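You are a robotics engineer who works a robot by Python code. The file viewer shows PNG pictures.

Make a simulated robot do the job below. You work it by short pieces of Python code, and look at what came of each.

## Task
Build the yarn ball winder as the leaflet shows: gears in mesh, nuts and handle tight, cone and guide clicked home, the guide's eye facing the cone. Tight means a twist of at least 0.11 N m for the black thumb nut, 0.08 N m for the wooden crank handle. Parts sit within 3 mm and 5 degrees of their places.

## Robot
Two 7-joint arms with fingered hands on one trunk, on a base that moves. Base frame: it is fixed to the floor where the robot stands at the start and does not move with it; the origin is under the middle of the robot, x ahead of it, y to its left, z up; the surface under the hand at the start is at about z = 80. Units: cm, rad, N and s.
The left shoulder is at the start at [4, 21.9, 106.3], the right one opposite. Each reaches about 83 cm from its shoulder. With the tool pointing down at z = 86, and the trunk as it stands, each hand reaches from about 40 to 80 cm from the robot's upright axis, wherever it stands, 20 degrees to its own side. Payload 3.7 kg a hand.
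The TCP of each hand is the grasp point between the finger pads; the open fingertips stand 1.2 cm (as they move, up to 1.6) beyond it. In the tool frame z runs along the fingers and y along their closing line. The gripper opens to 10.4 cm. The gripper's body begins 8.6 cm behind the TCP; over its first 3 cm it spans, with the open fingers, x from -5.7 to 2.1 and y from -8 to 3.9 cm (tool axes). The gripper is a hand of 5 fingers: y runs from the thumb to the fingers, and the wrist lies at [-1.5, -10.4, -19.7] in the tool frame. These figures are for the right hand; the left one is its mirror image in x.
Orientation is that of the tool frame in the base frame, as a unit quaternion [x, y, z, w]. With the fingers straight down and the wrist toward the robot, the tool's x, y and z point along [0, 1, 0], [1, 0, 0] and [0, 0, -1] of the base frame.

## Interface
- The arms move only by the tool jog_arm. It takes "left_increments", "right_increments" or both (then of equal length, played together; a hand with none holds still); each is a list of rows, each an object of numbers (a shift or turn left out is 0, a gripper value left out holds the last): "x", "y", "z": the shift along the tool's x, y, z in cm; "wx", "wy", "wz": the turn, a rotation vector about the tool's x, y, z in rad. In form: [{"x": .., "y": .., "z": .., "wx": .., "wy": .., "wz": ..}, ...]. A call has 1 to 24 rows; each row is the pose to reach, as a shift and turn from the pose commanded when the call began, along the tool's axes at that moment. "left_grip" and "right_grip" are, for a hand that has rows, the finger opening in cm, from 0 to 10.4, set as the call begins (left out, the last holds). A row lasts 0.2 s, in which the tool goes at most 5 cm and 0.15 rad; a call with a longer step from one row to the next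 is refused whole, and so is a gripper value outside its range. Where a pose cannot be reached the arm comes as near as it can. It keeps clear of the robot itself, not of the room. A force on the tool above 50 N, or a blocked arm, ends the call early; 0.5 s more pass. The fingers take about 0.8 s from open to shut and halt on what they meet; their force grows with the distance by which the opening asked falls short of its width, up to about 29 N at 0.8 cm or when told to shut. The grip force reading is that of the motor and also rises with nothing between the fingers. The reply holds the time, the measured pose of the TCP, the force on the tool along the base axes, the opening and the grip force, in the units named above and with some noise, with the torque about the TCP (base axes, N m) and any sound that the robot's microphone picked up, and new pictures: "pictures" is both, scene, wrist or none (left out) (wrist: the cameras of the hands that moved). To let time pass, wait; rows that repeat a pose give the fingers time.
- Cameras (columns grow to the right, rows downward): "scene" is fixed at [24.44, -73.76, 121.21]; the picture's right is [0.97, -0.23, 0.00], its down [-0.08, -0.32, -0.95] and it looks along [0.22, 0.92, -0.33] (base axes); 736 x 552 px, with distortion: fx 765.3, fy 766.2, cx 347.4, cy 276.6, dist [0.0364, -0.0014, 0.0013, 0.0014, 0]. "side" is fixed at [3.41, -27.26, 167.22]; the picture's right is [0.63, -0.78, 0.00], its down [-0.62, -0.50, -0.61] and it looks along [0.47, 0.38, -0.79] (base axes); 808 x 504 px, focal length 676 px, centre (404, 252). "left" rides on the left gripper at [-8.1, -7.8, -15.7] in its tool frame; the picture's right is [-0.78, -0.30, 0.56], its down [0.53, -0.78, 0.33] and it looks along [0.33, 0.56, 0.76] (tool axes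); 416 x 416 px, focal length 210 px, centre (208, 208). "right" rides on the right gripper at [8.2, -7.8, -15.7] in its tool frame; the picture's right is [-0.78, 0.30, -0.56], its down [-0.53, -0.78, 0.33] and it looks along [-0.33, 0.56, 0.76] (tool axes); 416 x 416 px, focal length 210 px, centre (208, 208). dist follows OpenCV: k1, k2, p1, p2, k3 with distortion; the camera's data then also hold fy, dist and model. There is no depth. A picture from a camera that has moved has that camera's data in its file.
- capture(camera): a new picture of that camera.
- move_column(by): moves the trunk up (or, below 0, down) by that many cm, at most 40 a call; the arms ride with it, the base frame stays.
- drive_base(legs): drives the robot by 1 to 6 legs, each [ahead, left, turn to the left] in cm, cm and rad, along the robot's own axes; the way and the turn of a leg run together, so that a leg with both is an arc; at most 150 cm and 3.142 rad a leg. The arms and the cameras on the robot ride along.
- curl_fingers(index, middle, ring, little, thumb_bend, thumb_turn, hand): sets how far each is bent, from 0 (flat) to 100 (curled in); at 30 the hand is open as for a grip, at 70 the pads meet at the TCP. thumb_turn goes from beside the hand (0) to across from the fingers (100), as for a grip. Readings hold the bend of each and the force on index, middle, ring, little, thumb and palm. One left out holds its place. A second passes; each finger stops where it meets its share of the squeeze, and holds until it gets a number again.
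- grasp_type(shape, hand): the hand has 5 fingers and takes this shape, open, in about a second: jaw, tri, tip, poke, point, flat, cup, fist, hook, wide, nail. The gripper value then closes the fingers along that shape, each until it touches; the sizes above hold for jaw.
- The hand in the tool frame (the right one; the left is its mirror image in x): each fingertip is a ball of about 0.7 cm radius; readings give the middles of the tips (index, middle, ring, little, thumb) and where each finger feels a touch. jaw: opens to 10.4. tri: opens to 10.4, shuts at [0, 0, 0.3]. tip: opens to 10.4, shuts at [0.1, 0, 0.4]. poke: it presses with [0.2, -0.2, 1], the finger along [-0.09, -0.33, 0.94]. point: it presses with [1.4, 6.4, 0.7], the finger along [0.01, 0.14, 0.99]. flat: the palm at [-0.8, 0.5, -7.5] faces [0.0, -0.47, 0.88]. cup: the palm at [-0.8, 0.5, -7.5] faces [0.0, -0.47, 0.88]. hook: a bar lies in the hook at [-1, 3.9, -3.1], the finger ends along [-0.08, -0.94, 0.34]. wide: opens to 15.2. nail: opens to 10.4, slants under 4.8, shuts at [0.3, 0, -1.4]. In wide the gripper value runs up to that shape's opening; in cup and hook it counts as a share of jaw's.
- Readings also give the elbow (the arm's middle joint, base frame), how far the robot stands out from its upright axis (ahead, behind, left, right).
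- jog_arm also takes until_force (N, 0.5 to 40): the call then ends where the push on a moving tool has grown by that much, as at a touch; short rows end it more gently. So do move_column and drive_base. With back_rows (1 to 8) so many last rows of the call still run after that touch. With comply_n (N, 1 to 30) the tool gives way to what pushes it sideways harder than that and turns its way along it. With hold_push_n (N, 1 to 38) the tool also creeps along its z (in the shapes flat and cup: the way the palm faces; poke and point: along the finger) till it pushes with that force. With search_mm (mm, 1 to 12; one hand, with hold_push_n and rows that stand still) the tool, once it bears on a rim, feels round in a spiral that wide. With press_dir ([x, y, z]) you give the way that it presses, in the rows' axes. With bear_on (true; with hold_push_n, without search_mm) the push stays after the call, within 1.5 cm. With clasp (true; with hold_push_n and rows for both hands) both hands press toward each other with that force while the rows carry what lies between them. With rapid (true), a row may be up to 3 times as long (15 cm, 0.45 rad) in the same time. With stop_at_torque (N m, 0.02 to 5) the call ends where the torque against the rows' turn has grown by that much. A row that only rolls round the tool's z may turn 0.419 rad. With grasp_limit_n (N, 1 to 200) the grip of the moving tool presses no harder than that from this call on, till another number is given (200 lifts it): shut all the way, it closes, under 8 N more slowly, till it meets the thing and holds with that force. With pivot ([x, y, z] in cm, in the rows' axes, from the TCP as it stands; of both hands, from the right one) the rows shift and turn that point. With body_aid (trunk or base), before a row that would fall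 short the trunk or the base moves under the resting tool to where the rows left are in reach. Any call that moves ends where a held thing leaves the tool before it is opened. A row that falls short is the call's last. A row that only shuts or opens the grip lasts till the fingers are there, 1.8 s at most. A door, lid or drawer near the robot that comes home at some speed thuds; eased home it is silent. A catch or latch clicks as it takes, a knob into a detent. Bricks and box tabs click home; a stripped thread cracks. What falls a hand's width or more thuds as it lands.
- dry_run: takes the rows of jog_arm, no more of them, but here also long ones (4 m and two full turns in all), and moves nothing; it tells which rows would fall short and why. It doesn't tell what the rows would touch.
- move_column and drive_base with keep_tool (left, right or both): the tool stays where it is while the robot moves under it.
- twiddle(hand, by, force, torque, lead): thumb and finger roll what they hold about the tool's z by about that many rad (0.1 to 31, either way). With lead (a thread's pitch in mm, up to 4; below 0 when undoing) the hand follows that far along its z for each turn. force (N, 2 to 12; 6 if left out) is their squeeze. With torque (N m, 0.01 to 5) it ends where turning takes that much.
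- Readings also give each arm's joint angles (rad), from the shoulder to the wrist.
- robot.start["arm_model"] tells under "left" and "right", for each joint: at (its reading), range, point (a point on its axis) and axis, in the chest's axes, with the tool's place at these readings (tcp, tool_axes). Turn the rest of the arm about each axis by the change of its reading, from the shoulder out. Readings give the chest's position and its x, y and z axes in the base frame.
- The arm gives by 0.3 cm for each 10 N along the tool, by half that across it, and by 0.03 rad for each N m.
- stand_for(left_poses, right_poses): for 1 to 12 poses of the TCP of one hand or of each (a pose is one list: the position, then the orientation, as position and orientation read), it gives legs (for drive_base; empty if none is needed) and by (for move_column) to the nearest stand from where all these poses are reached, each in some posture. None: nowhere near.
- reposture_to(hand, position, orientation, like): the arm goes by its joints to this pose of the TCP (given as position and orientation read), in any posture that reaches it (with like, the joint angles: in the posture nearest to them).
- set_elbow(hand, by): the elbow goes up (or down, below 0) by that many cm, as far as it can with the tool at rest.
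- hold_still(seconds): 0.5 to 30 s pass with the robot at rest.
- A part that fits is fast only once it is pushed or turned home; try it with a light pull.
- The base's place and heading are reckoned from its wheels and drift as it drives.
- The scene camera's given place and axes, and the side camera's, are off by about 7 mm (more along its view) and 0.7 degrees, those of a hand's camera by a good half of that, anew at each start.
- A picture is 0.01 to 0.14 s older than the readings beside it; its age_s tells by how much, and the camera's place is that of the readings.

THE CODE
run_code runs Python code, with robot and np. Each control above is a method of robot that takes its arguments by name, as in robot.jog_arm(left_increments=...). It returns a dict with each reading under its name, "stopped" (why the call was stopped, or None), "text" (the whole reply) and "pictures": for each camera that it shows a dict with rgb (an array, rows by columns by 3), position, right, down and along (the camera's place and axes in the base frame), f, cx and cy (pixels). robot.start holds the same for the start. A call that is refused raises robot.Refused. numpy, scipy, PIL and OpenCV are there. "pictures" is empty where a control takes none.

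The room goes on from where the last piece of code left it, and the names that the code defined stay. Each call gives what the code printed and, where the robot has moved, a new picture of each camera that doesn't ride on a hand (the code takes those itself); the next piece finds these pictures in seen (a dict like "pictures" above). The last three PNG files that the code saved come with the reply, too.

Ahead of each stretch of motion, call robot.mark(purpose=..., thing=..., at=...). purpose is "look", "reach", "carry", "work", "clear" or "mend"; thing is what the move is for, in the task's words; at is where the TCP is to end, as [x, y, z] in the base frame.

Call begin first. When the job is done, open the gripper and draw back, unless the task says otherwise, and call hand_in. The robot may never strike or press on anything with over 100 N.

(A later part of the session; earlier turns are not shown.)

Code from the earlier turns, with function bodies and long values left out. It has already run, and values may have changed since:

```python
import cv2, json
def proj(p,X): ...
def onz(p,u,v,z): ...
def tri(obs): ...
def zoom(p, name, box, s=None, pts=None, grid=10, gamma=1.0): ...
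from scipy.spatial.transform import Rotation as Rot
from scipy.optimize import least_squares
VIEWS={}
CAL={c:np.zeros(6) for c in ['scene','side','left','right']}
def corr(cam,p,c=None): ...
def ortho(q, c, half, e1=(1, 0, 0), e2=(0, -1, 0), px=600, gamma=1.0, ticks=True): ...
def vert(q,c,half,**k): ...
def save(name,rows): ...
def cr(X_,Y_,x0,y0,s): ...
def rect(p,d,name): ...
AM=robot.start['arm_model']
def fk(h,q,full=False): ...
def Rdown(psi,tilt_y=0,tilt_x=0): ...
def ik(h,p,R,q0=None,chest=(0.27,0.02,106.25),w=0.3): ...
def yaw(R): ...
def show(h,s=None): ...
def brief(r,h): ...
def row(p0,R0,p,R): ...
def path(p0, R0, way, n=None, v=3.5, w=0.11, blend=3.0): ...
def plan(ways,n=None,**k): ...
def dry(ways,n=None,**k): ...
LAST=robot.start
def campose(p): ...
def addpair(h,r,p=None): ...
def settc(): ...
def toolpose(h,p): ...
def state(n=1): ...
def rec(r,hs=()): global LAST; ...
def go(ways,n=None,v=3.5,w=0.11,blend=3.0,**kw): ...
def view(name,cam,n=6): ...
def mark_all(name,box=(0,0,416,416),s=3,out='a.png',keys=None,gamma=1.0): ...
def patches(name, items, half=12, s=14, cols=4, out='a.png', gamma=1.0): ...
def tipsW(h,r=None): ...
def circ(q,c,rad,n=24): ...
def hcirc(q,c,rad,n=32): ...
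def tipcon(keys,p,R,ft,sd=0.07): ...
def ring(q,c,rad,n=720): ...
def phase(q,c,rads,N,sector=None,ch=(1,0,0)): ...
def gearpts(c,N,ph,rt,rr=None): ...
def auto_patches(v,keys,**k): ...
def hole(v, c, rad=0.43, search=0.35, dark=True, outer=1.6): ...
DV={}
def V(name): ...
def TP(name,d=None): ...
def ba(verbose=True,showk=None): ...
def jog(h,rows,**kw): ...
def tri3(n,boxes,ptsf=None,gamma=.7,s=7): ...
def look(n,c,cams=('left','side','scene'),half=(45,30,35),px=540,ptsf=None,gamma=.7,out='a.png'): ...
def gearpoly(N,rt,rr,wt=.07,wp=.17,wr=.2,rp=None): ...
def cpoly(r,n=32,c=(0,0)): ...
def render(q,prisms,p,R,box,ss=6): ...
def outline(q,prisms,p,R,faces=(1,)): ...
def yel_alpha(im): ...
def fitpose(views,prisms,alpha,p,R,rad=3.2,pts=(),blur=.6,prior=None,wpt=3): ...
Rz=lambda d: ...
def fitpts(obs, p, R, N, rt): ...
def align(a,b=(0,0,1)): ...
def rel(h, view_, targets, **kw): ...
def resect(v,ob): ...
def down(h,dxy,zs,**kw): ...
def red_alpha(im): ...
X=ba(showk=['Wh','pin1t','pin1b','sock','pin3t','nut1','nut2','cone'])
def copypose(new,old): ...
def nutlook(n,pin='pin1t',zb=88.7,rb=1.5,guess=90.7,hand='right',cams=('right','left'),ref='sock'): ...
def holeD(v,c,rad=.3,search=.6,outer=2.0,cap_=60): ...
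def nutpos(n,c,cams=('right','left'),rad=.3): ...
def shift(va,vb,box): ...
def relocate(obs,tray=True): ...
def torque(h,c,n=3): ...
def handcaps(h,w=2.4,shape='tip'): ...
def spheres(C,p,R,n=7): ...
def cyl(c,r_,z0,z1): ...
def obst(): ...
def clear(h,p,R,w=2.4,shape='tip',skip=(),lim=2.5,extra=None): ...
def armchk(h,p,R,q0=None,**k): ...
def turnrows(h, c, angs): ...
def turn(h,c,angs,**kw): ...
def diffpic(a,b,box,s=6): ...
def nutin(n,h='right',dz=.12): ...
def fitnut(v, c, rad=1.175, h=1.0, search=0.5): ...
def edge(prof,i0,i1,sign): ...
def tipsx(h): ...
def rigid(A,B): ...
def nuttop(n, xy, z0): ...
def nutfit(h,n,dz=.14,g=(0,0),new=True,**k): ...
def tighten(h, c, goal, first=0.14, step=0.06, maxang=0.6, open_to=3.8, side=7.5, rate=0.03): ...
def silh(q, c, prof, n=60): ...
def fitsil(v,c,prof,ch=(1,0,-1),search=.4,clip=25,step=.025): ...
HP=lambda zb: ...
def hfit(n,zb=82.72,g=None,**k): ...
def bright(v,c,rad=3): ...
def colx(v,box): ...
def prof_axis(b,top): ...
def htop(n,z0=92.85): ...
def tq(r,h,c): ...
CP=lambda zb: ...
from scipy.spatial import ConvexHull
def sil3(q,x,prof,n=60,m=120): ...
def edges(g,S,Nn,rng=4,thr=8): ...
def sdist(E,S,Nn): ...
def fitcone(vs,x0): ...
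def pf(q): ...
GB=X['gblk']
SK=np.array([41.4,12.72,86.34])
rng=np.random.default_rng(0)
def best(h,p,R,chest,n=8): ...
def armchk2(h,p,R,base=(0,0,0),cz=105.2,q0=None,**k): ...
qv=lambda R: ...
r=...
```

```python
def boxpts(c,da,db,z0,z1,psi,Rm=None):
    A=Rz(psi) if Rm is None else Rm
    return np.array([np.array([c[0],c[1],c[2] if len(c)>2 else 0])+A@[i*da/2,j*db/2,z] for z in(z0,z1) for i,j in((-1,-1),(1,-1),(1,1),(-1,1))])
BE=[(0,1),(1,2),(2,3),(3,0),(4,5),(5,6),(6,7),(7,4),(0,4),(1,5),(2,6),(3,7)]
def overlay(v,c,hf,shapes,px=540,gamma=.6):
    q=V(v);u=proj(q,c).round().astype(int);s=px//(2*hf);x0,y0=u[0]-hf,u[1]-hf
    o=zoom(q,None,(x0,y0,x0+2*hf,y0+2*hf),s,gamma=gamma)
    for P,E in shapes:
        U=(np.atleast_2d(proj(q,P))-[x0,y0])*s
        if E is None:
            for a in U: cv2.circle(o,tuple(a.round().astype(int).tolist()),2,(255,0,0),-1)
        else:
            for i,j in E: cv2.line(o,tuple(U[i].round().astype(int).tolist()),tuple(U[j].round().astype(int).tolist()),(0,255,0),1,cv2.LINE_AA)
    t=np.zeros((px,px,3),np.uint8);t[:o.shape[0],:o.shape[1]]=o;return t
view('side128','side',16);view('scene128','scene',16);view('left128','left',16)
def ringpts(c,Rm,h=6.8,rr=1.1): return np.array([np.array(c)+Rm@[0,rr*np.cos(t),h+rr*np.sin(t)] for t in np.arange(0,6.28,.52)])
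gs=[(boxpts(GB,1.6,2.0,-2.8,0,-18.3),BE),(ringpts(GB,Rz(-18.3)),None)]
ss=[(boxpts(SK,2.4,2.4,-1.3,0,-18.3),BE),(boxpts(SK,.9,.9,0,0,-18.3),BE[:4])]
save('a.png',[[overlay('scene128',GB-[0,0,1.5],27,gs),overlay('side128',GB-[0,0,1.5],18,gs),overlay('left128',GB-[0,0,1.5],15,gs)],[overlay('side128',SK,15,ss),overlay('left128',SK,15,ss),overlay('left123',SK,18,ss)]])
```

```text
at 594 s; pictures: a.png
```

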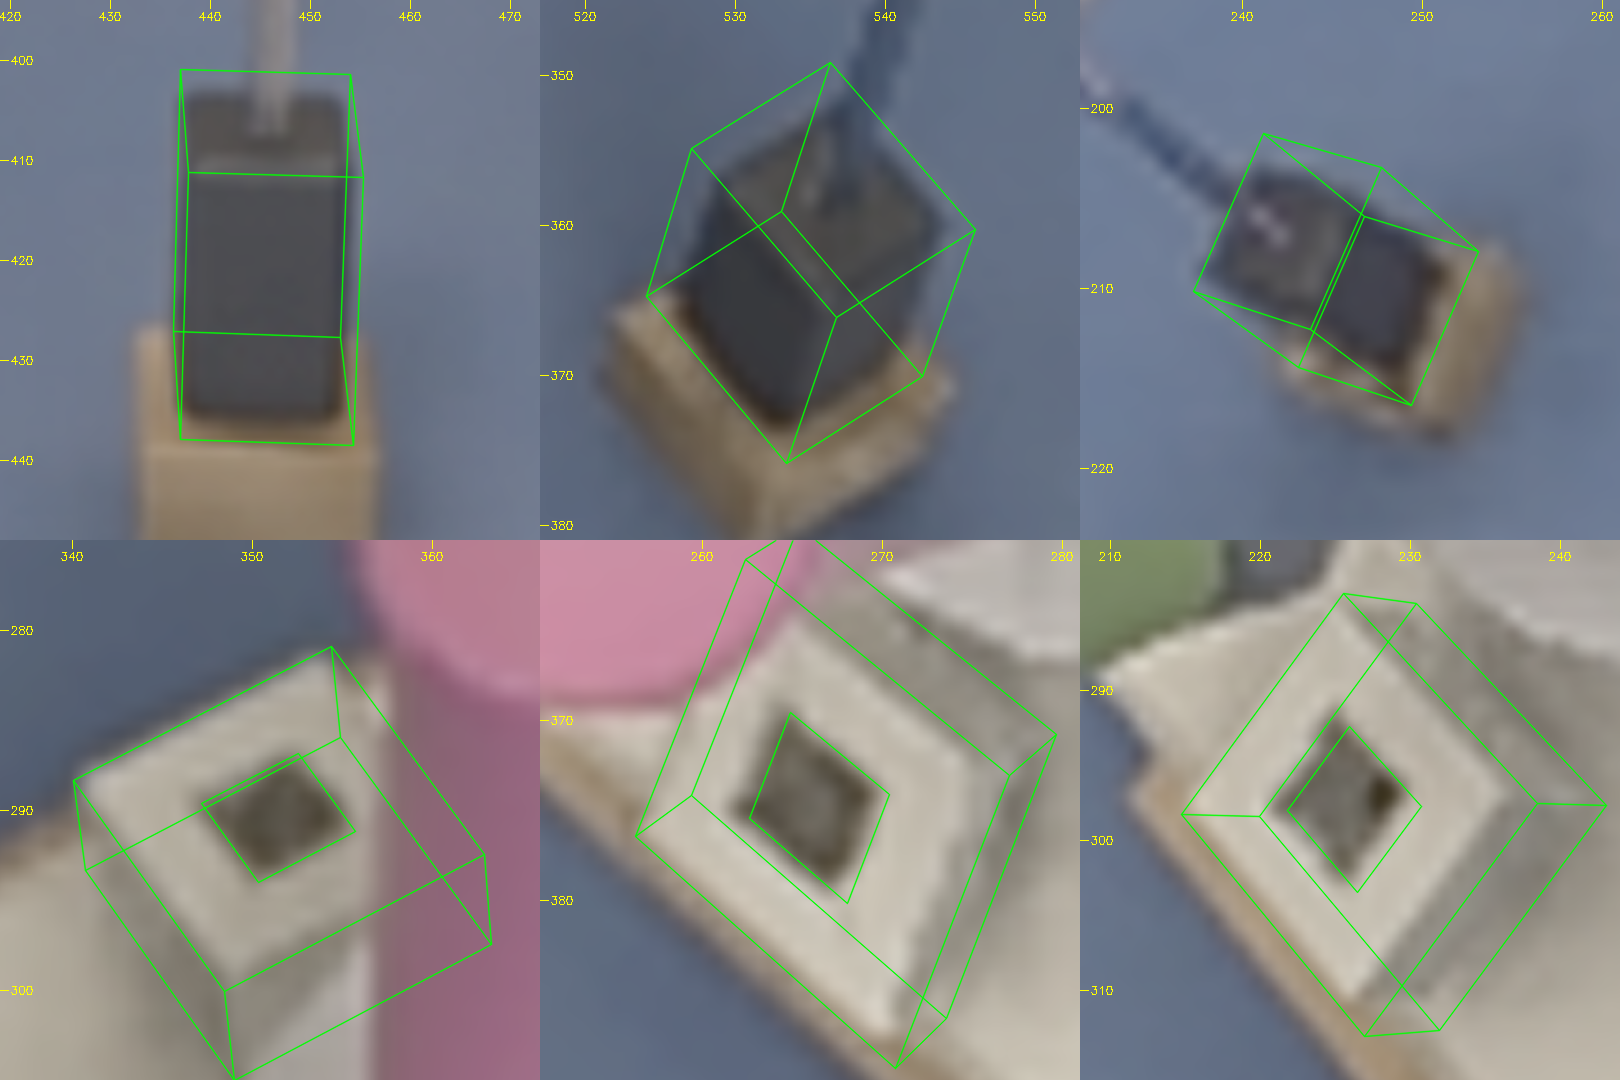

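```python
def hullS(q,P,m=120):
    U=proj(q,P);Hh=U[ConvexHull(U).vertices]
    L=np.r_[0,np.cumsum(np.linalg.norm(np.roll(Hh,-1,0)-Hh,axis=1))];s=np.linspace(0,L[-1],m,endpoint=False);Hc=np.vstack([Hh,Hh[:1]])
    S=np.c_[np.interp(s,L,Hc[:,0]),np.interp(s,L,Hc[:,1])];T=np.roll(S,-1,0)-np.roll(S,1,0);T/=np.linalg.norm(T,axis=1)[:,None];return S,np.c_[T[:,1],-T[:,0]]
def hdist(E,q,P):
    U=proj(q,P);eq=ConvexHull(U).equations;return (E@eq[:,:2].T+eq[:,2]).max(1)
def fitshape(vs,f,x0,sig,ch=(-1/3,-1/3,-1/3),rng=2.5,thr=6,keep=None,its=3):
    x0=np.array(x0,float);x=x0.copy()
    for it in range(its):
        E={}
        for v in vs:
            q=V(v);g=cv2.GaussianBlur(q['rgb'].astype(np.float32)@np.array(ch,np.float32),(0,0),.4);S,Nn=hullS(q,f(x),80)
            if keep: k=keep(v,S);S,Nn=S[k],Nn[k]
            E[v]=edges(g,S,Nn,rng,thr)
        s=least_squares(lambda x:np.concatenate([hdist(E[v],V(v),f(x))/.3 for v in vs]+[(x-x0)/np.array(sig)]),x,loss='soft_l1',f_scale=1,x_scale=np.array(sig));x=s.x
    print(np.round(x,2),'med px %.2f'%(np.median(abs(s.fun))*.3),{v:len(e) for v,e in E.items()});return x
fb=lambda x:boxpts(x[:3],x[3],x[4],-x[5],0,x[6])
xb=fitshape(['scene128','side128'],fb,[48.48,-13.97,86.93,1.4,1.4,2.7,-18.3],[.3,.3,.3,.3,.3,.3,8])
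fs=lambda x:boxpts([x[0],x[1],86.34],x[2],x[2],0,0,x[3])[:4]
for v in ('side128','left128','left123','left122','left121'): print(v,end=' ');xs=fitshape([v],fs,[41.4,12.72,.85,-18.3],[.3,.3,.2,8],thr=15)
for v in ('side128','left128','left123','left122','left121'): print(v,end=' ');xs=fitshape([v],fs,[41.4,12.72,2.2,-18.3],[.3,.3,.2,8],ch=(1/3,1/3,1/3),thr=8,rng=2)
gs=[(fb(xb),BE),(ringpts(xb[:3],Rz(xb[6])),None)]
save('a.png',[[overlay('scene128',GB+[0,0,2.5],67,gs),overlay('side128',GB+[0,0,2.5],33,gs),overlay('left128',GB+[0,0,2.5],27,gs)]])
```

```text
[ 48.42 -14.    86.86   1.5    1.47   2.66 -16.72] med px 0.13 {'scene128': 72, 'side128': 79}
side128 [ 41.39  12.75   0.94 -15.17] med px 0.09 {'side128': 80}
left128 [ 41.51  12.72   0.96 -18.35] med px 0.10 {'left128': 80}
left123 [ 41.55  12.7    0.95 -16.13] med px 0.14 {'left123': 80}
left122 [ 41.71  12.66   0.96 -17.14] med px 0.18 {'left122': 80}
left121 [ 41.49  12.7    0.92 -20.  ] med px 0.09 {'left121': 80}
side128 [ 41.4   12.78   2.24 -17.79] med px 0.08 {'side128': 61}
left128 [ 41.47  12.74   2.19 -17.66] med px 0.17 {'left128': 69}
left123 [ 41.53  12.68   2.17 -18.46] med px 0.08 {'left123': 79}
left122 [ 41.42  12.77   2.18 -18.15] med px 0.06 {'left122': 37}
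left121 [ 41.48  12.7    2.17 -18.26] med px 0.09 {'left121': 80}
at 594 s; pictures: a.png
```

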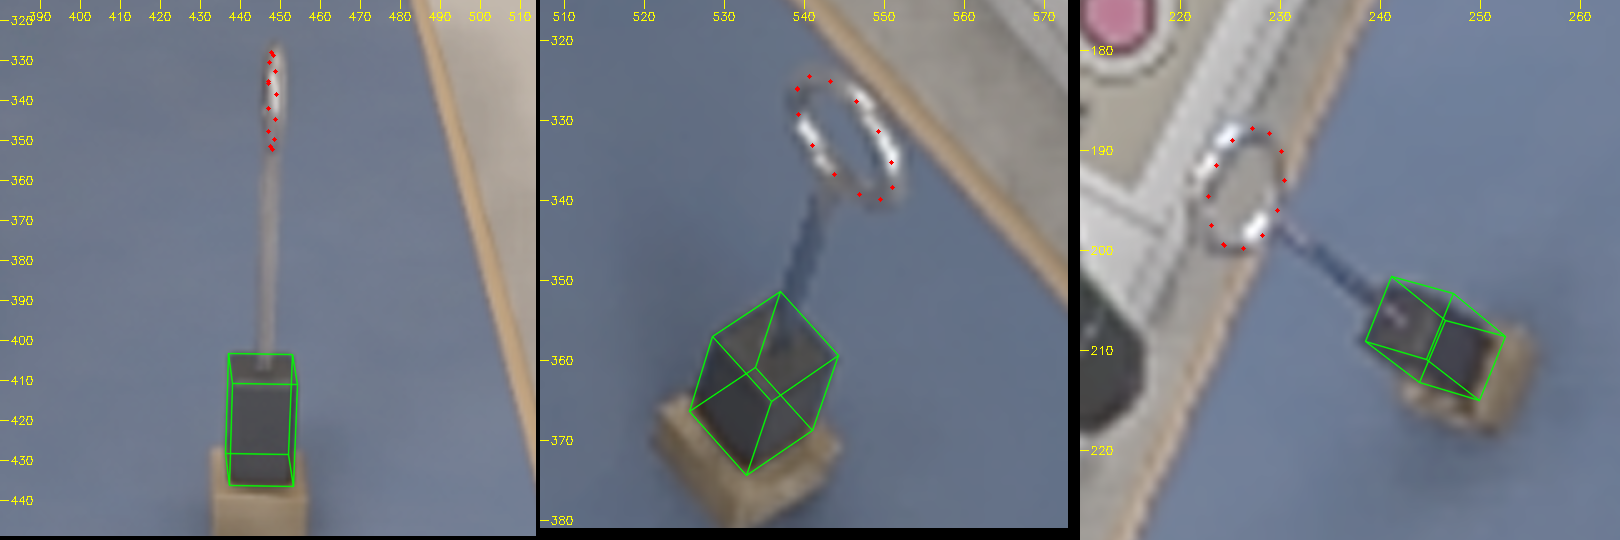

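```python
GB=np.array([48.43,-14.0,86.88]);SK=np.array([41.40,12.76,86.34]);X['gblk']=GB.copy();X['sock']=SK.copy()
TH=23;Rp=Rdown(-107.8,-TH)
con=np.array([GB[0],GB[1],85.65]);off=np.array([-0.14,0,0.38])
Pp=con-Rp@off
W={'left':[(Pp-Rp[:,2]*15+[-.5,.8,0],Rp),(Pp-Rp[:,2]*4,Rp)]}
dry(W)
s=state();q0=LAST['left_joint angles']
for p,R in path(*s['left'],W['left'])[2::2]:
    o=armchk2('left',p,R,(0,0,-14),117,q0,w=4.2,lim=5);q0=o[1];print(p.round(1),o[0],o[2],o[3])
```

```text
16 rows: left hand would fall short: row 11, 12 (row 11: the arm is stretched; short by 0.9 cm and 0.035 rad; another posture of the arm reaches the last pose; with body_aid the robot looks for a place from which the rows are in reach)
left fingertips at the last pose, as now bent (base frame): [[48.1, -17.4, 89.7], [49.7, -18.0, 89.0], [54.5, -15.4, 93.8], [55.8, -15.6, 93.9], [50.9, -11.5, 89.4]]
[ 42.8  -4.7 106.4] err 0.00 mg 0.53 j3 [ 38.  34. 119.] {}
[ 45.6  -7.4 104.7] err 0.00 mg 0.78 j5 [ 39.  30. 117.] {}
[ 48.4 -10.1 103. ] err 0.00 mg 0.67 j5 [ 40.  25. 115.] {}
[ 51.3 -12.7 101.3] err 0.00 mg 0.49 j5 [ 41.  17. 115.] {}
[ 53.2 -14.8  98.8] err 0.99 mg 0.11 j3 [ 38.   6. 117.] {'ring3': 4.7}
[ 51.5 -14.8  93.4] err 0.19 mg 0.16 j3 [ 38.   7. 113.] {'wire': 2.8, 'ring1': 2.4, 'ring2': 2.2, 'ring3': 2.3}
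[ 50.4 -14.6  90.2] err 0.02 mg 0.34 j1 [ 38.   9. 111.] {'gblk': 2.7, 'wire': 2.1, 'ring1': 2.7, 'ring2': 2.5, 'ring3': 2.5}
at 594 s; pictures: scene, side
```

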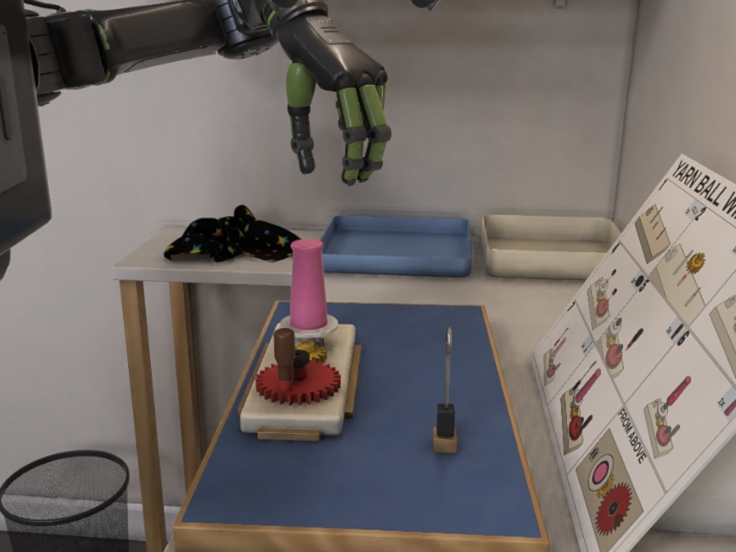

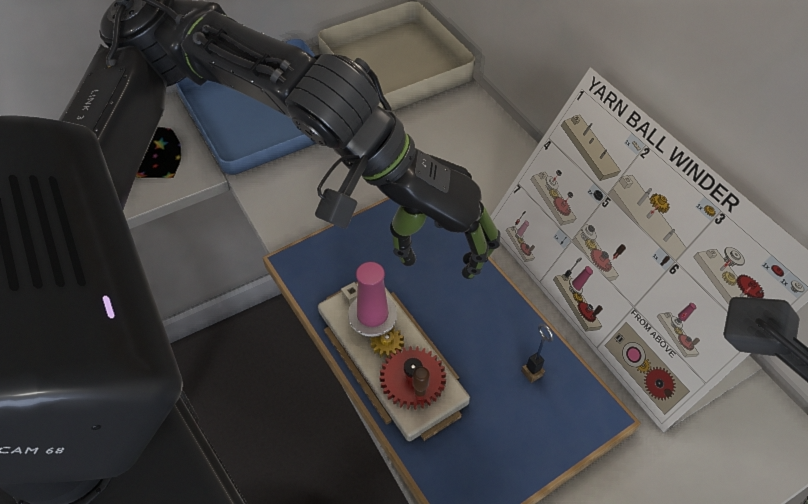

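```python
W={'left':[(np.array([50.2,-14.0,99.0]),Rdown(-104,-17)),(Pp-Rp[:,2]*3.5,Rp)]}
dry(W);dry({'left':W['left']+[(Pp,Rp)]})
s=state();q0=LAST['left_joint angles']
for p,R in path(*s['left'],W['left'])[5:]+[(Pp,Rp)]:
    o=armchk2('left',p,R,(0,0,-14),117,q0,w=4.6,lim=5);q0=o[1];print(p.round(1),o[0],o[1][3],o[2],o[3])
```

```text
15 rows: every row is in reach
left fingertips at the last pose, as now bent (base frame): [[47.9, -17.4, 89.2], [49.5, -18.0, 88.5], [54.3, -15.3, 93.4], [55.6, -15.5, 93.4], [50.7, -11.4, 89.0]]
16 rows: every row is in reach
left fingertips at the last pose, as now bent (base frame): [[46.6, -16.9, 86.0], [48.2, -17.5, 85.3], [53.0, -14.9, 90.1], [54.3, -15.1, 90.2], [49.4, -11.0, 85.8]]
[ 45.7  -8.7 103.1] err 0.00 mg 0.77 j5 1.65 [ 40.  28. 115.] {}
[ 46.8 -10.  102.1] err 0.00 mg 0.73 j5 1.5 [ 40.  26. 114.] {}
[ 47.9 -11.3 101.1] err 0.00 mg 0.67 j5 1.33 [ 41.  23. 114.] {'ring3': 4.8}
[ 49.  -12.6 100.1] err 0.00 mg 0.60 j5 1.14 [ 41.  20. 113.] {'ring1': 4.8, 'ring2': 4.3, 'ring3': 3.9}
[ 49.9 -13.7  98.6] err 0.00 mg 0.53 j5 0.94 [ 40.  17. 113.] {'wire': 4.9, 'ring1': 3.7, 'ring2': 3.2, 'ring3': 2.9}
[ 50.1 -14.2  96. ] err 0.00 mg 0.49 j5 0.8 [ 40.  15. 112.] {'wire': 3.0, 'ring1': 1.8, 'ring2': 1.4, 'ring3': 1.5}
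[ 50.1 -14.3  93.2] err 0.00 mg 0.47 j5 0.69 [ 40.  13. 111.] {'wire': 2.0, 'ring1': 1.4, 'ring2': 1.1, 'ring3': 1.5}
[ 50.  -14.4  91.1] err 0.01 mg 0.43 j1 0.58 [ 39.  12. 110.] {'gblk': 3.4, 'wire': 2.0, 'ring1': 2.1, 'ring2': 2.0, 'ring3': 2.0}
[ 50.  -14.5  89.8] err 0.01 mg 0.39 j1 0.49 [ 38.  11. 110.] {'gblk': 2.3, 'wire': 2.1, 'ring1': 2.7, 'ring2': 2.5, 'ring3': 2.1}
[ 50.  -14.5  89.2] err 0.02 mg 0.36 j1 0.44 [ 38.  10. 110.] {'gblk': 1.8, 'wire': 2.1, 'ring1': 2.9, 'ring2': 2.7, 'ring3': 2.2}
[ 48.7 -14.1  85.9] err 0.01 mg 0.41 j1 0.56 [ 38.  12. 107.] {'gblk': 0.7, 'wire': 1.2, 'ring1': 2.3, 'ring2': 1.6, 'ring3': 1.5, 'conet': 3.8, 'mat': 2.0}
at 594 s; pictures: scene, side
```

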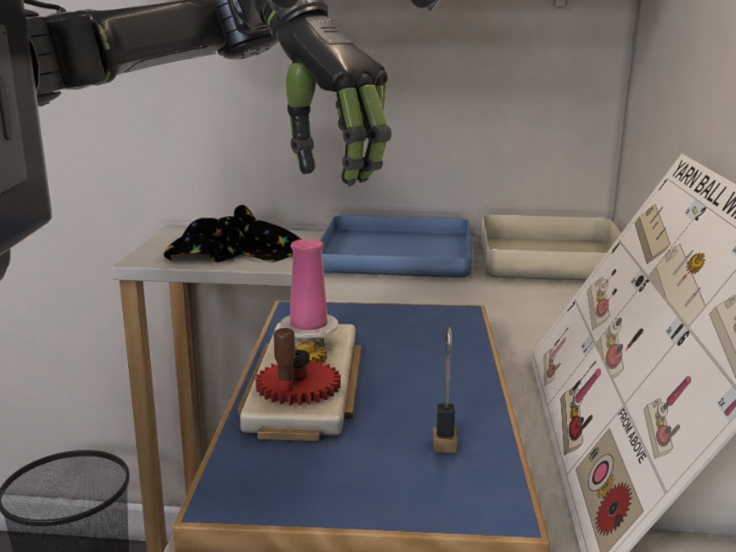

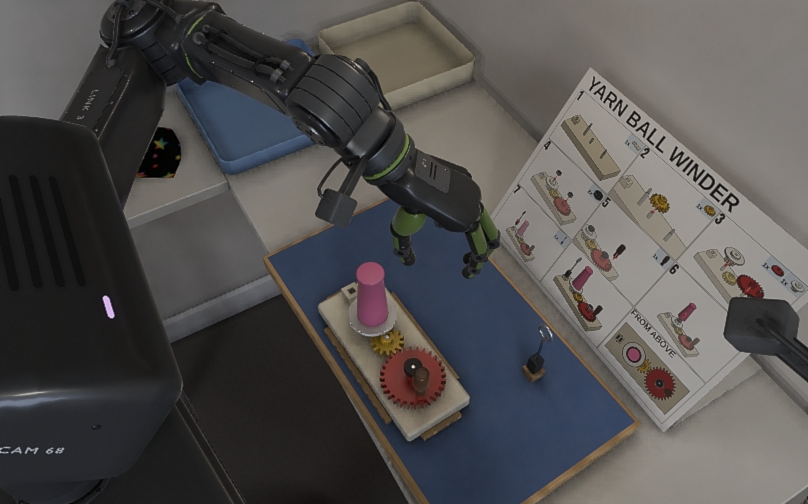

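```python
robot.mark(purpose='reach',thing='guide',at=Pp.round(2).tolist())
rec(robot.grasp_type(shape='tip',hand='left'))
W={'left':[(np.array([50.7,-14.1,99.0]),Rdown(-104,-17)),(Pp-Rp[:,2]*3.5,Rp)]}
r=go(W,left_grip=5.2)
for c in('left','side','scene'): view(c+'129',c,10)
s=show('left');print(r['left_elbow'],r['left_fingertips'],Pp-Rp[:,2]*3.5)
def tippts(v):
    p,R=TP(v);return np.array([p+R@np.array(t) for t in np.array(LAST['left_fingertips'])[[0,4]]])
gs=[(boxpts(GB,1.42,1.42,-2.68,0,-17.8),BE),(ringpts(GB,Rz(-17.8)),None),(tippts('left129'),None)]
save('a.png',[[overlay('scene129',GB+[0,0,2.5],67,gs),overlay('side129',GB+[0,0,2.5],45,gs),overlay('left129',GB+[0,0,1.5],54,gs)]])
```

```text
t 598.8 stopped: None | p [50.02, -14.86, 89.3] F [0.6, -0.6, 0.0] M [-0.01, -0.02, -0.02] w 5.22 gf 0.1 ff [0.1, 0.0, 0.1, 0.1, 0.1, 0.1]
  > left joints allow a turn about the tool's z of: [0.0, -2.618]
left p [ 50.22 -14.66  89.2 ] yaw -108.0 z-axis [-0.37  0.12 -0.92] F [ 0.6 -0.6  0. ] M [-0.01 -0.02 -0.02] w 5.22 ff [0.1 0.  0.1 0.1 0.1 0.1] q [ 1.33 -0.02 -1.28  0.48  1.94 -1.56 -1.06] chest [  0.21  -0.23 117.02]
[38.61, 10.26, 110.31] [[-0.08, 3.29, 0.42], [0.87, -0.37, -4.68], [2.56, -0.69, -5.51], [3.62, -0.93, -6.17], [0.0, -3.38, 0.34]] [ 50.   -14.5   89.17]
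at 599 s; pictures: scene, side, a.png
```

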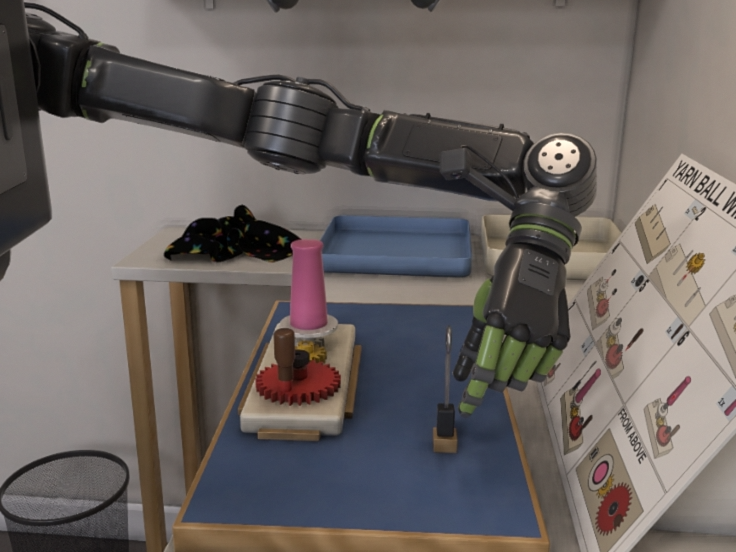

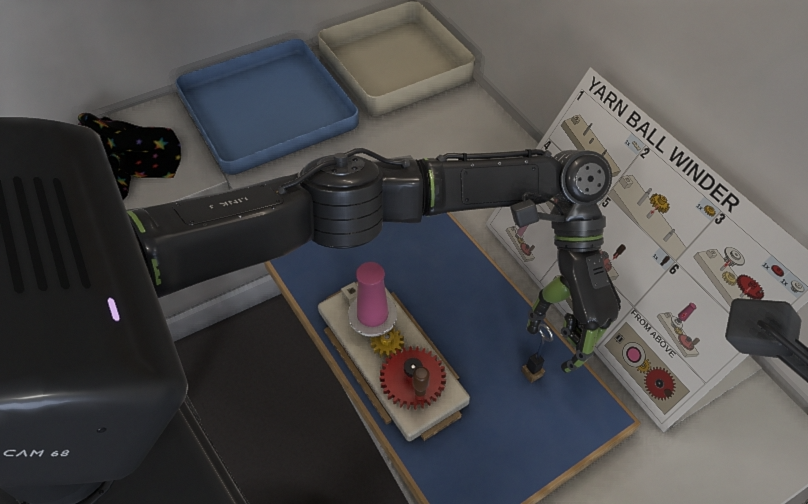

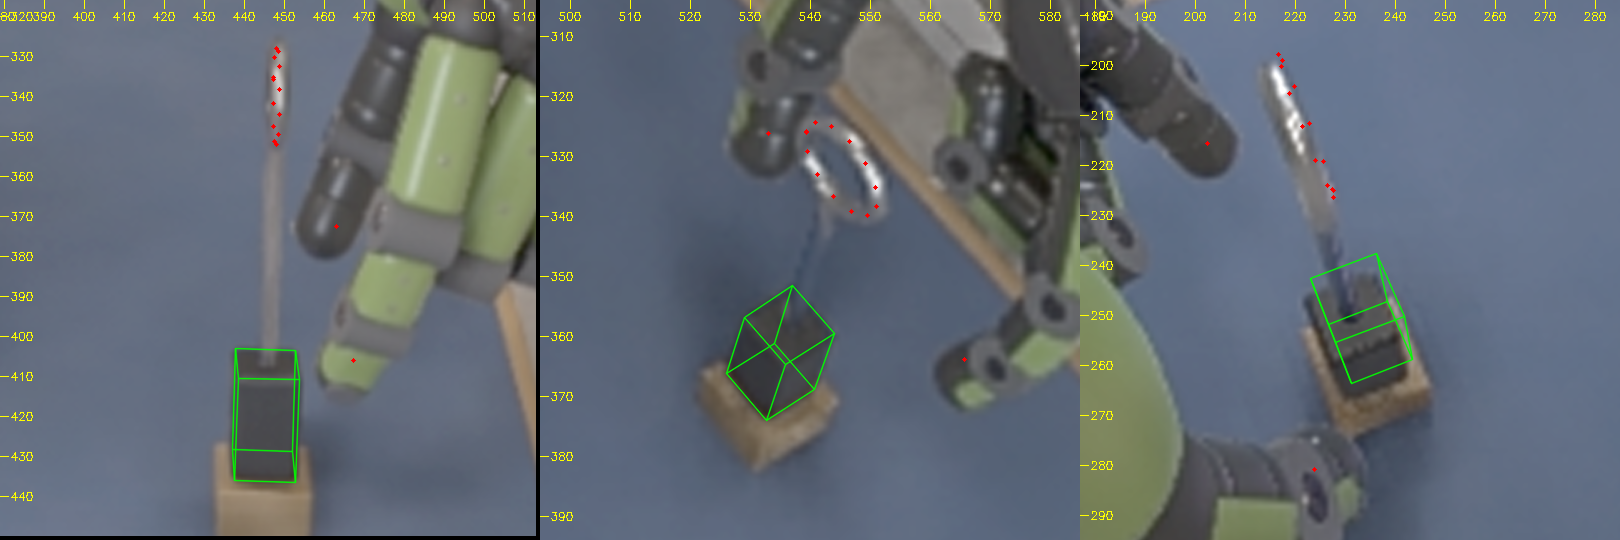

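```python
tp=tippts('left129')
patches('a',[('scene129','thumb',proj(V('scene129'),tp[1])),('scene129','index',proj(V('scene129'),tp[0])),('side129','thumb',proj(V('side129'),tp[1])),('side129','index',proj(V('side129'),tp[0])),('left129','top',(229,249)),('left129','ring',(220,213)),('left129','holder',(236,262))],half=14,s=14,gamma=.6)
print([proj(V(v),t).round(1) for v in('scene129','side129') for t in tp[::-1]])
fb2=lambda x:boxpts([x[0],x[1],86.88],1.45,1.45,-2.68,0,x[2])
xl=fitshape(['left129'],fb2,[48.5,-13.75,-17.8],[.4,.4,8])
mark_all('left129',s=2,out='b.png',keys=['mNR','mNL','gblk','eye','n2','mFR'])
```

```text
[array([463. , 372.4]), array([467.4, 406. ]), array([533. , 326.2]), array([565.6, 363.9])]
[ 48.77 -13.77 -18.3 ] med px 0.35 {'left129': 76}
{'mNR': (161.4, 196.6), 'mNL': (342.3, 127.3), 'gblk': (232.2, 246.4), 'eye': (221.1, 210.8)}
at 599 s; pictures: a.png, b.png
```

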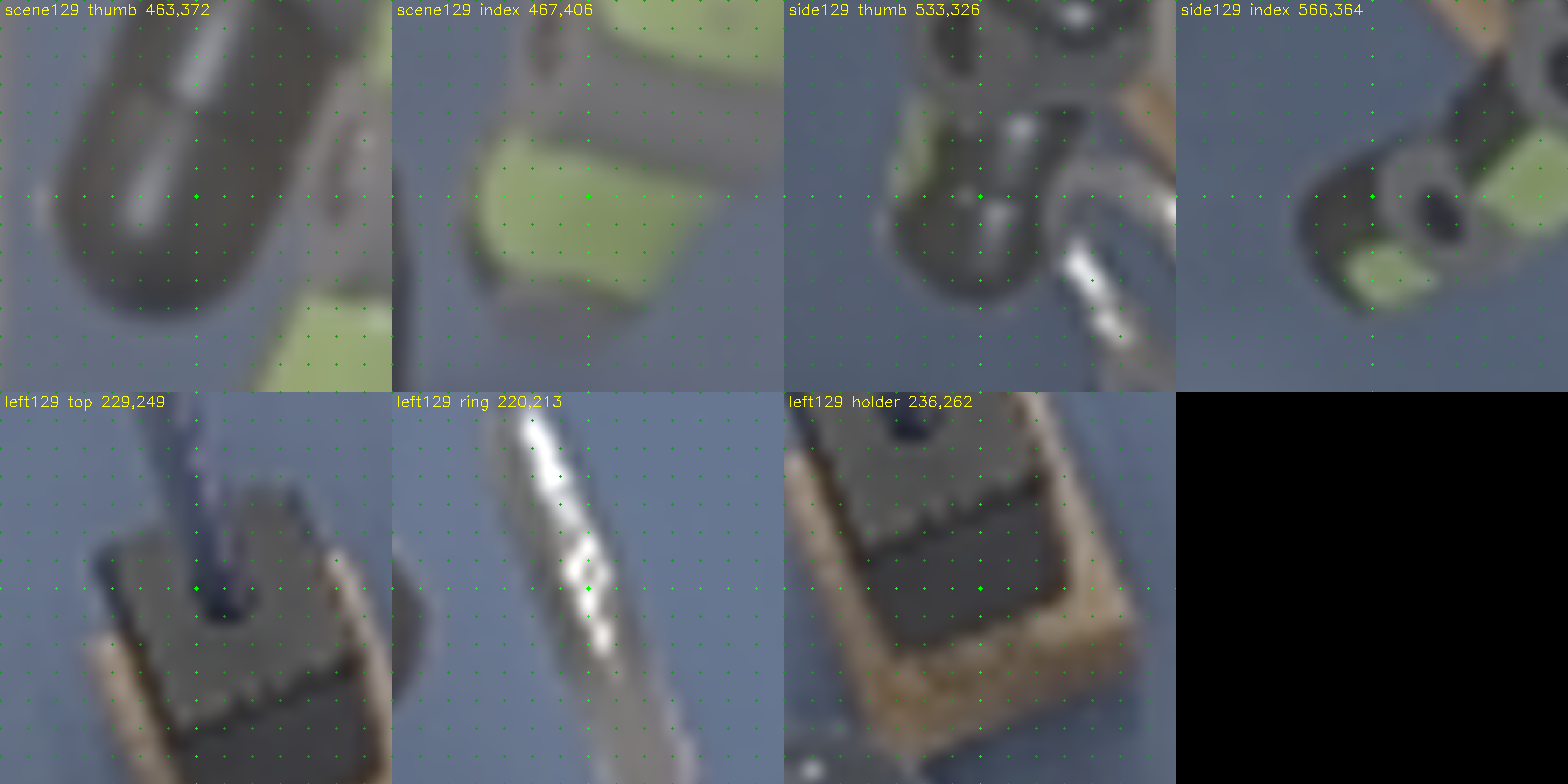

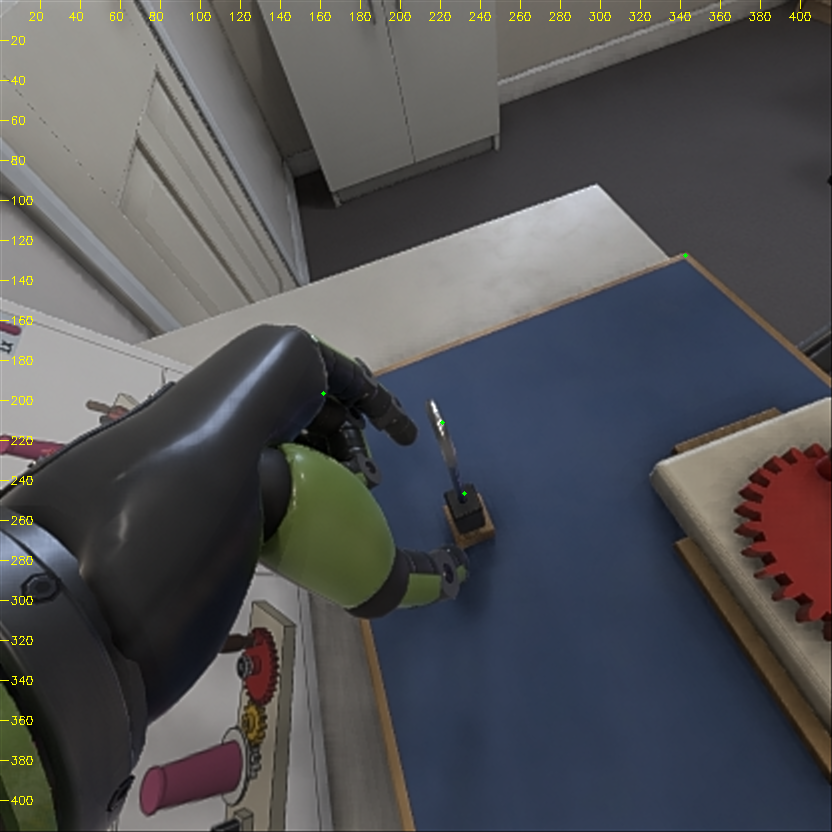

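```python
def handfit(v,obL,obT,tips,sig=(.3,.003)):
    cam,p=VIEWS[v]
    def res(d):
        q=corr(cam,p,CAL[cam]+d);pp,R=TP(v,d);r=list(d/np.array([sig[0]]*3+[sig[1]]*3))
        for W_,uv,sg in obL: r+=list((proj(q,W_)-uv)/sg)
        for vv,i,uv in obT: r+=list((proj(V(vv),pp+R@np.array(tips[i]))-uv)/.8)
        return np.array(r)
    s=least_squares(res,np.zeros(6),loss='soft_l1',f_scale=2);DV[v]=s.x
    print(v,'true-read',TP(v)[0]-toolpose(cam,p)[0],'res',np.round(s.fun[6:],1),'tool',TP(v)[0],'yaw %.1f'%yaw(TP(v)[1]))
handfit('left129',[(GB,(231.2,249.7),.4),(GB+[0,0,6.8],(219.7,213.7),1.0),(X['mNL'],(342.5,127.5),.7)],[('scene129',4,(460.4,373.6)),('scene129',0,(466,408.8)),('side129',4,(532.3,328.4)),('side129',0,(565.8,366))],LAST['left_fingertips'])
p,R=TP('left129');print('contact in tool',R.T@(con-p),'move',Pp-p)
gs=[(boxpts(GB,1.42,1.42,-2.68,0,-17.8),BE),(ringpts(GB,Rz(-17.8)),None),(tippts('left129'),None)]
save('a.png',[[overlay('scene129',GB+[0,0,2.5],67,gs),overlay('side129',GB+[0,0,2.5],45,gs),overlay('left129',GB+[0,0,1.5],45,gs)]])
```

```text
left129 true-read [-0.27 -0.17 -0.09] res [-0.2 -1.7  0.6  1.6 -0.   0.9  0.8  0.9 -1.  -0.8  0.8  0.2 -0.2  0.5] tool [ 49.95 -14.83  89.11] yaw -108.0
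contact in tool [-0.21 -0.32  3.85] move [-1.26  0.75 -3.16]
at 599 s; pictures: a.png
```

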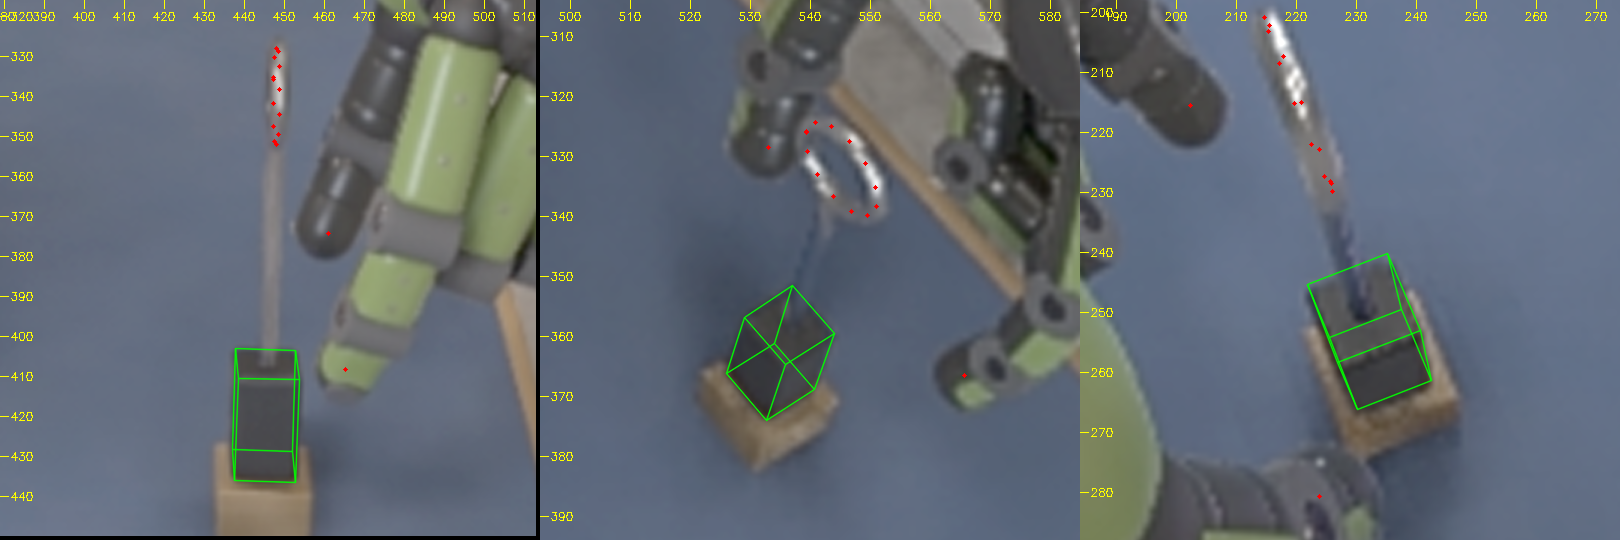

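```python
p,R=TP('left129')
r=rel('left','left129',[(p+(Pp-p)*t,Rp) for t in (.15,.45,.75,.93,1)],left_grip=2.9)
for c in('left','side','scene'): view(c+'130',c,10)
s=show('left');print(r['left_elbow'],r['left_fingertips'],Pp)
DV['left130']=DV['left129'].copy()
gs=[(boxpts(GB,1.42,1.42,-2.68,0,-17.8),BE),(ringpts(GB,Rz(-17.8)),None),(tippts('left130'),None)]
save('a.png',[[overlay('scene130',GB+[0,0,0],38,gs),overlay('side130',GB+[0,0,0],30,gs),overlay('left130',GB+[0,0,1.5],45,gs)]])
p,R=TP('left130');print(R.T@(con-p))
```

```text
t 600.2 stopped: None | p [48.64, -14.07, 86.08] F [-0.1, -0.4, 0.3] M [0.03, 0.03, 0.02] w 2.8 gf 0.0 ff [0.0, 0.1, 0.0, 0.0, 0.1, 0.1]
  > left joints allow a turn about the tool's z of: [0.0, -2.793]
left p [ 48.74 -13.91  86.06] yaw -107.9 z-axis [-0.37  0.12 -0.92] F [-0.1 -0.4  0.3] M [0.03 0.03 0.02] w 2.80 ff [0.  0.1 0.  0.  0.1 0.1] q [ 1.28  0.06 -1.36  0.62  2.   -1.47 -1.03] chest [  0.17  -0.3  116.79]
[38.59, 12.77, 108.0] [[-0.16, 1.84, 0.34], [0.87, -0.37, -4.68], [2.47, -0.75, -5.6], [3.62, -0.93, -6.17], [0.05, -1.94, 0.29]] [ 48.69 -14.08  85.95]
[ 0.07 -0.07  0.32]
at 600 s; pictures: scene, side, a.png
```

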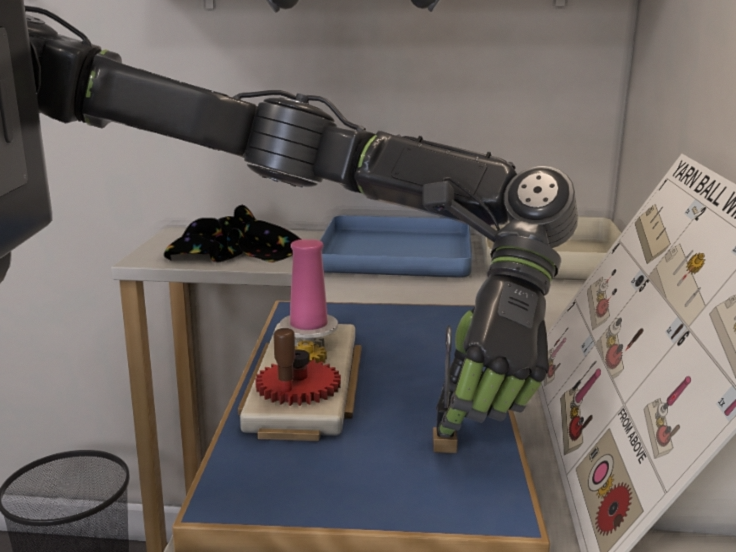

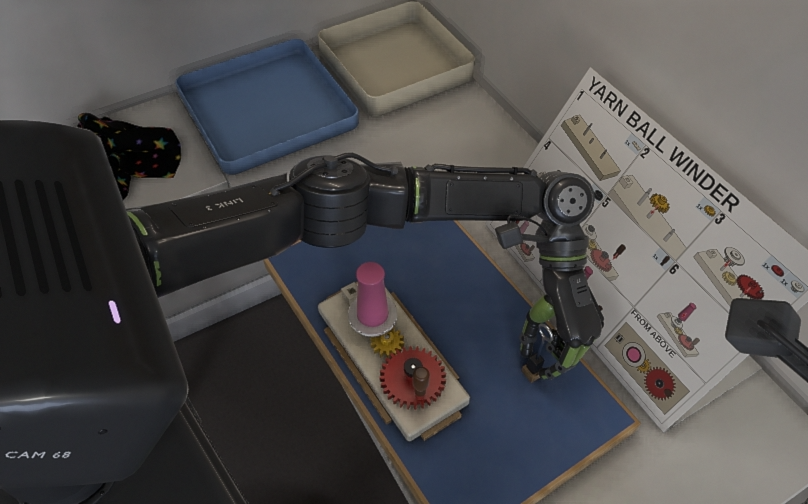

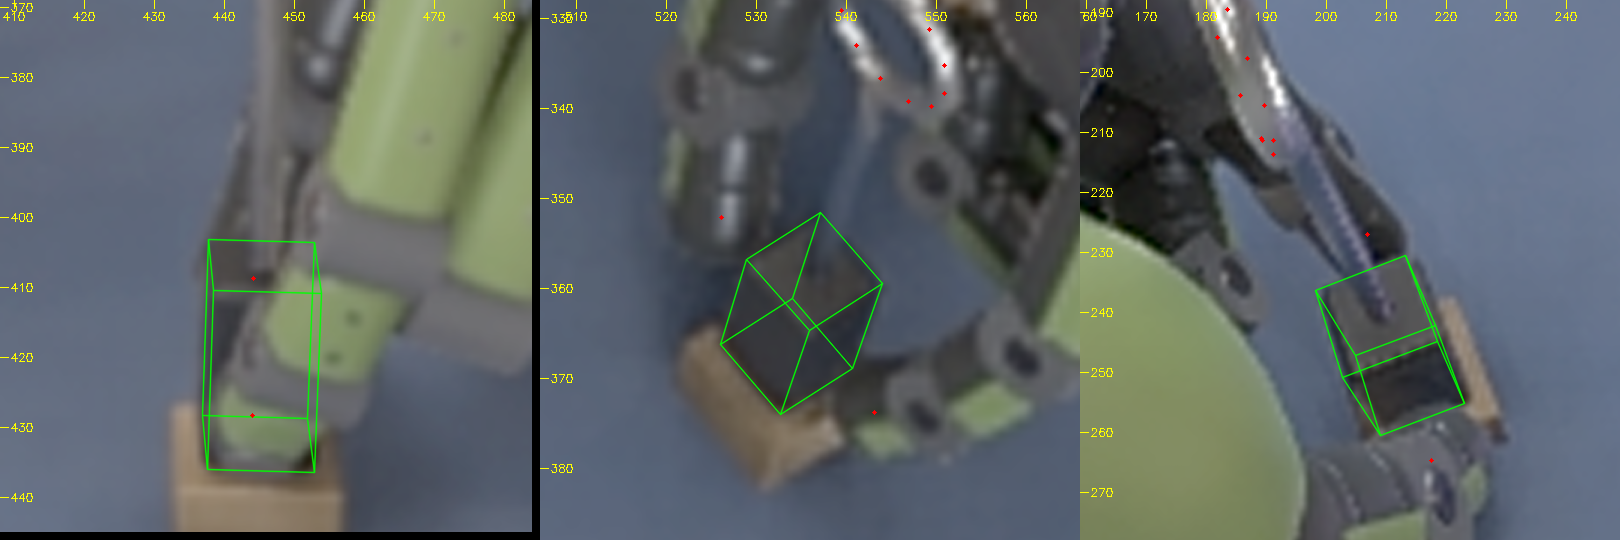

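```python
robot.mark(purpose='reach',thing='guide',at=[48.64,-14.07,86.08])
r=jog('left',[{}]*4,left_grip=0,grasp_limit_n=12)
for c in('left','side','scene'): view(c+'131',c,10)
s=show('left');print(r['left_fingertips'],r['left_mean force'])
DV['left131']=DV['left129']*.7
gs=[(boxpts(GB,1.42,1.42,-2.68,0,-17.8),BE),(ringpts(GB,Rz(-17.8)),None),(tippts('left131'),None)]
save('a.png',[[overlay('scene131',GB+[0,0,2],67,gs),overlay('side131',GB+[0,0,1],33,gs),overlay('left131',GB+[0,0,3],54,gs)]])
```

```text
t 602.1 stopped: None | p [48.64, -14.08, 86.09] F [0.1, 0.0, 0.0] M [-0.03, 0.02, -0.03] w 1.28 gf 12.3 ff [10.7, 0.0, 0.1, 0.0, 10.7, 0.0]
  > left_touch: [[-0.12, 0.75, 0.35], -, -, -, [-0.03, -0.8, 0.3]]
  > left joints allow a turn about the tool's z of: [0.0, -2.793]
left p [ 48.74 -13.92  86.07] yaw -107.9 z-axis [-0.37  0.12 -0.92] F [0.1 0.  0. ] M [-0.03  0.02 -0.03] w 1.28 ff [10.7  0.   0.1  0.  10.7  0. ] q [ 1.28  0.06 -1.36  0.62  2.   -1.47 -1.03] chest [  0.18  -0.31 116.78]
[[-0.12, 1.23, 0.42], [0.79, -0.27, -5.38], [2.47, -0.76, -6.2], [3.61, -0.76, -6.68], [0.0, -1.37, 0.29]] [-0.03, -0.1, -0.08]
at 602 s; pictures: scene, side, a.png
```

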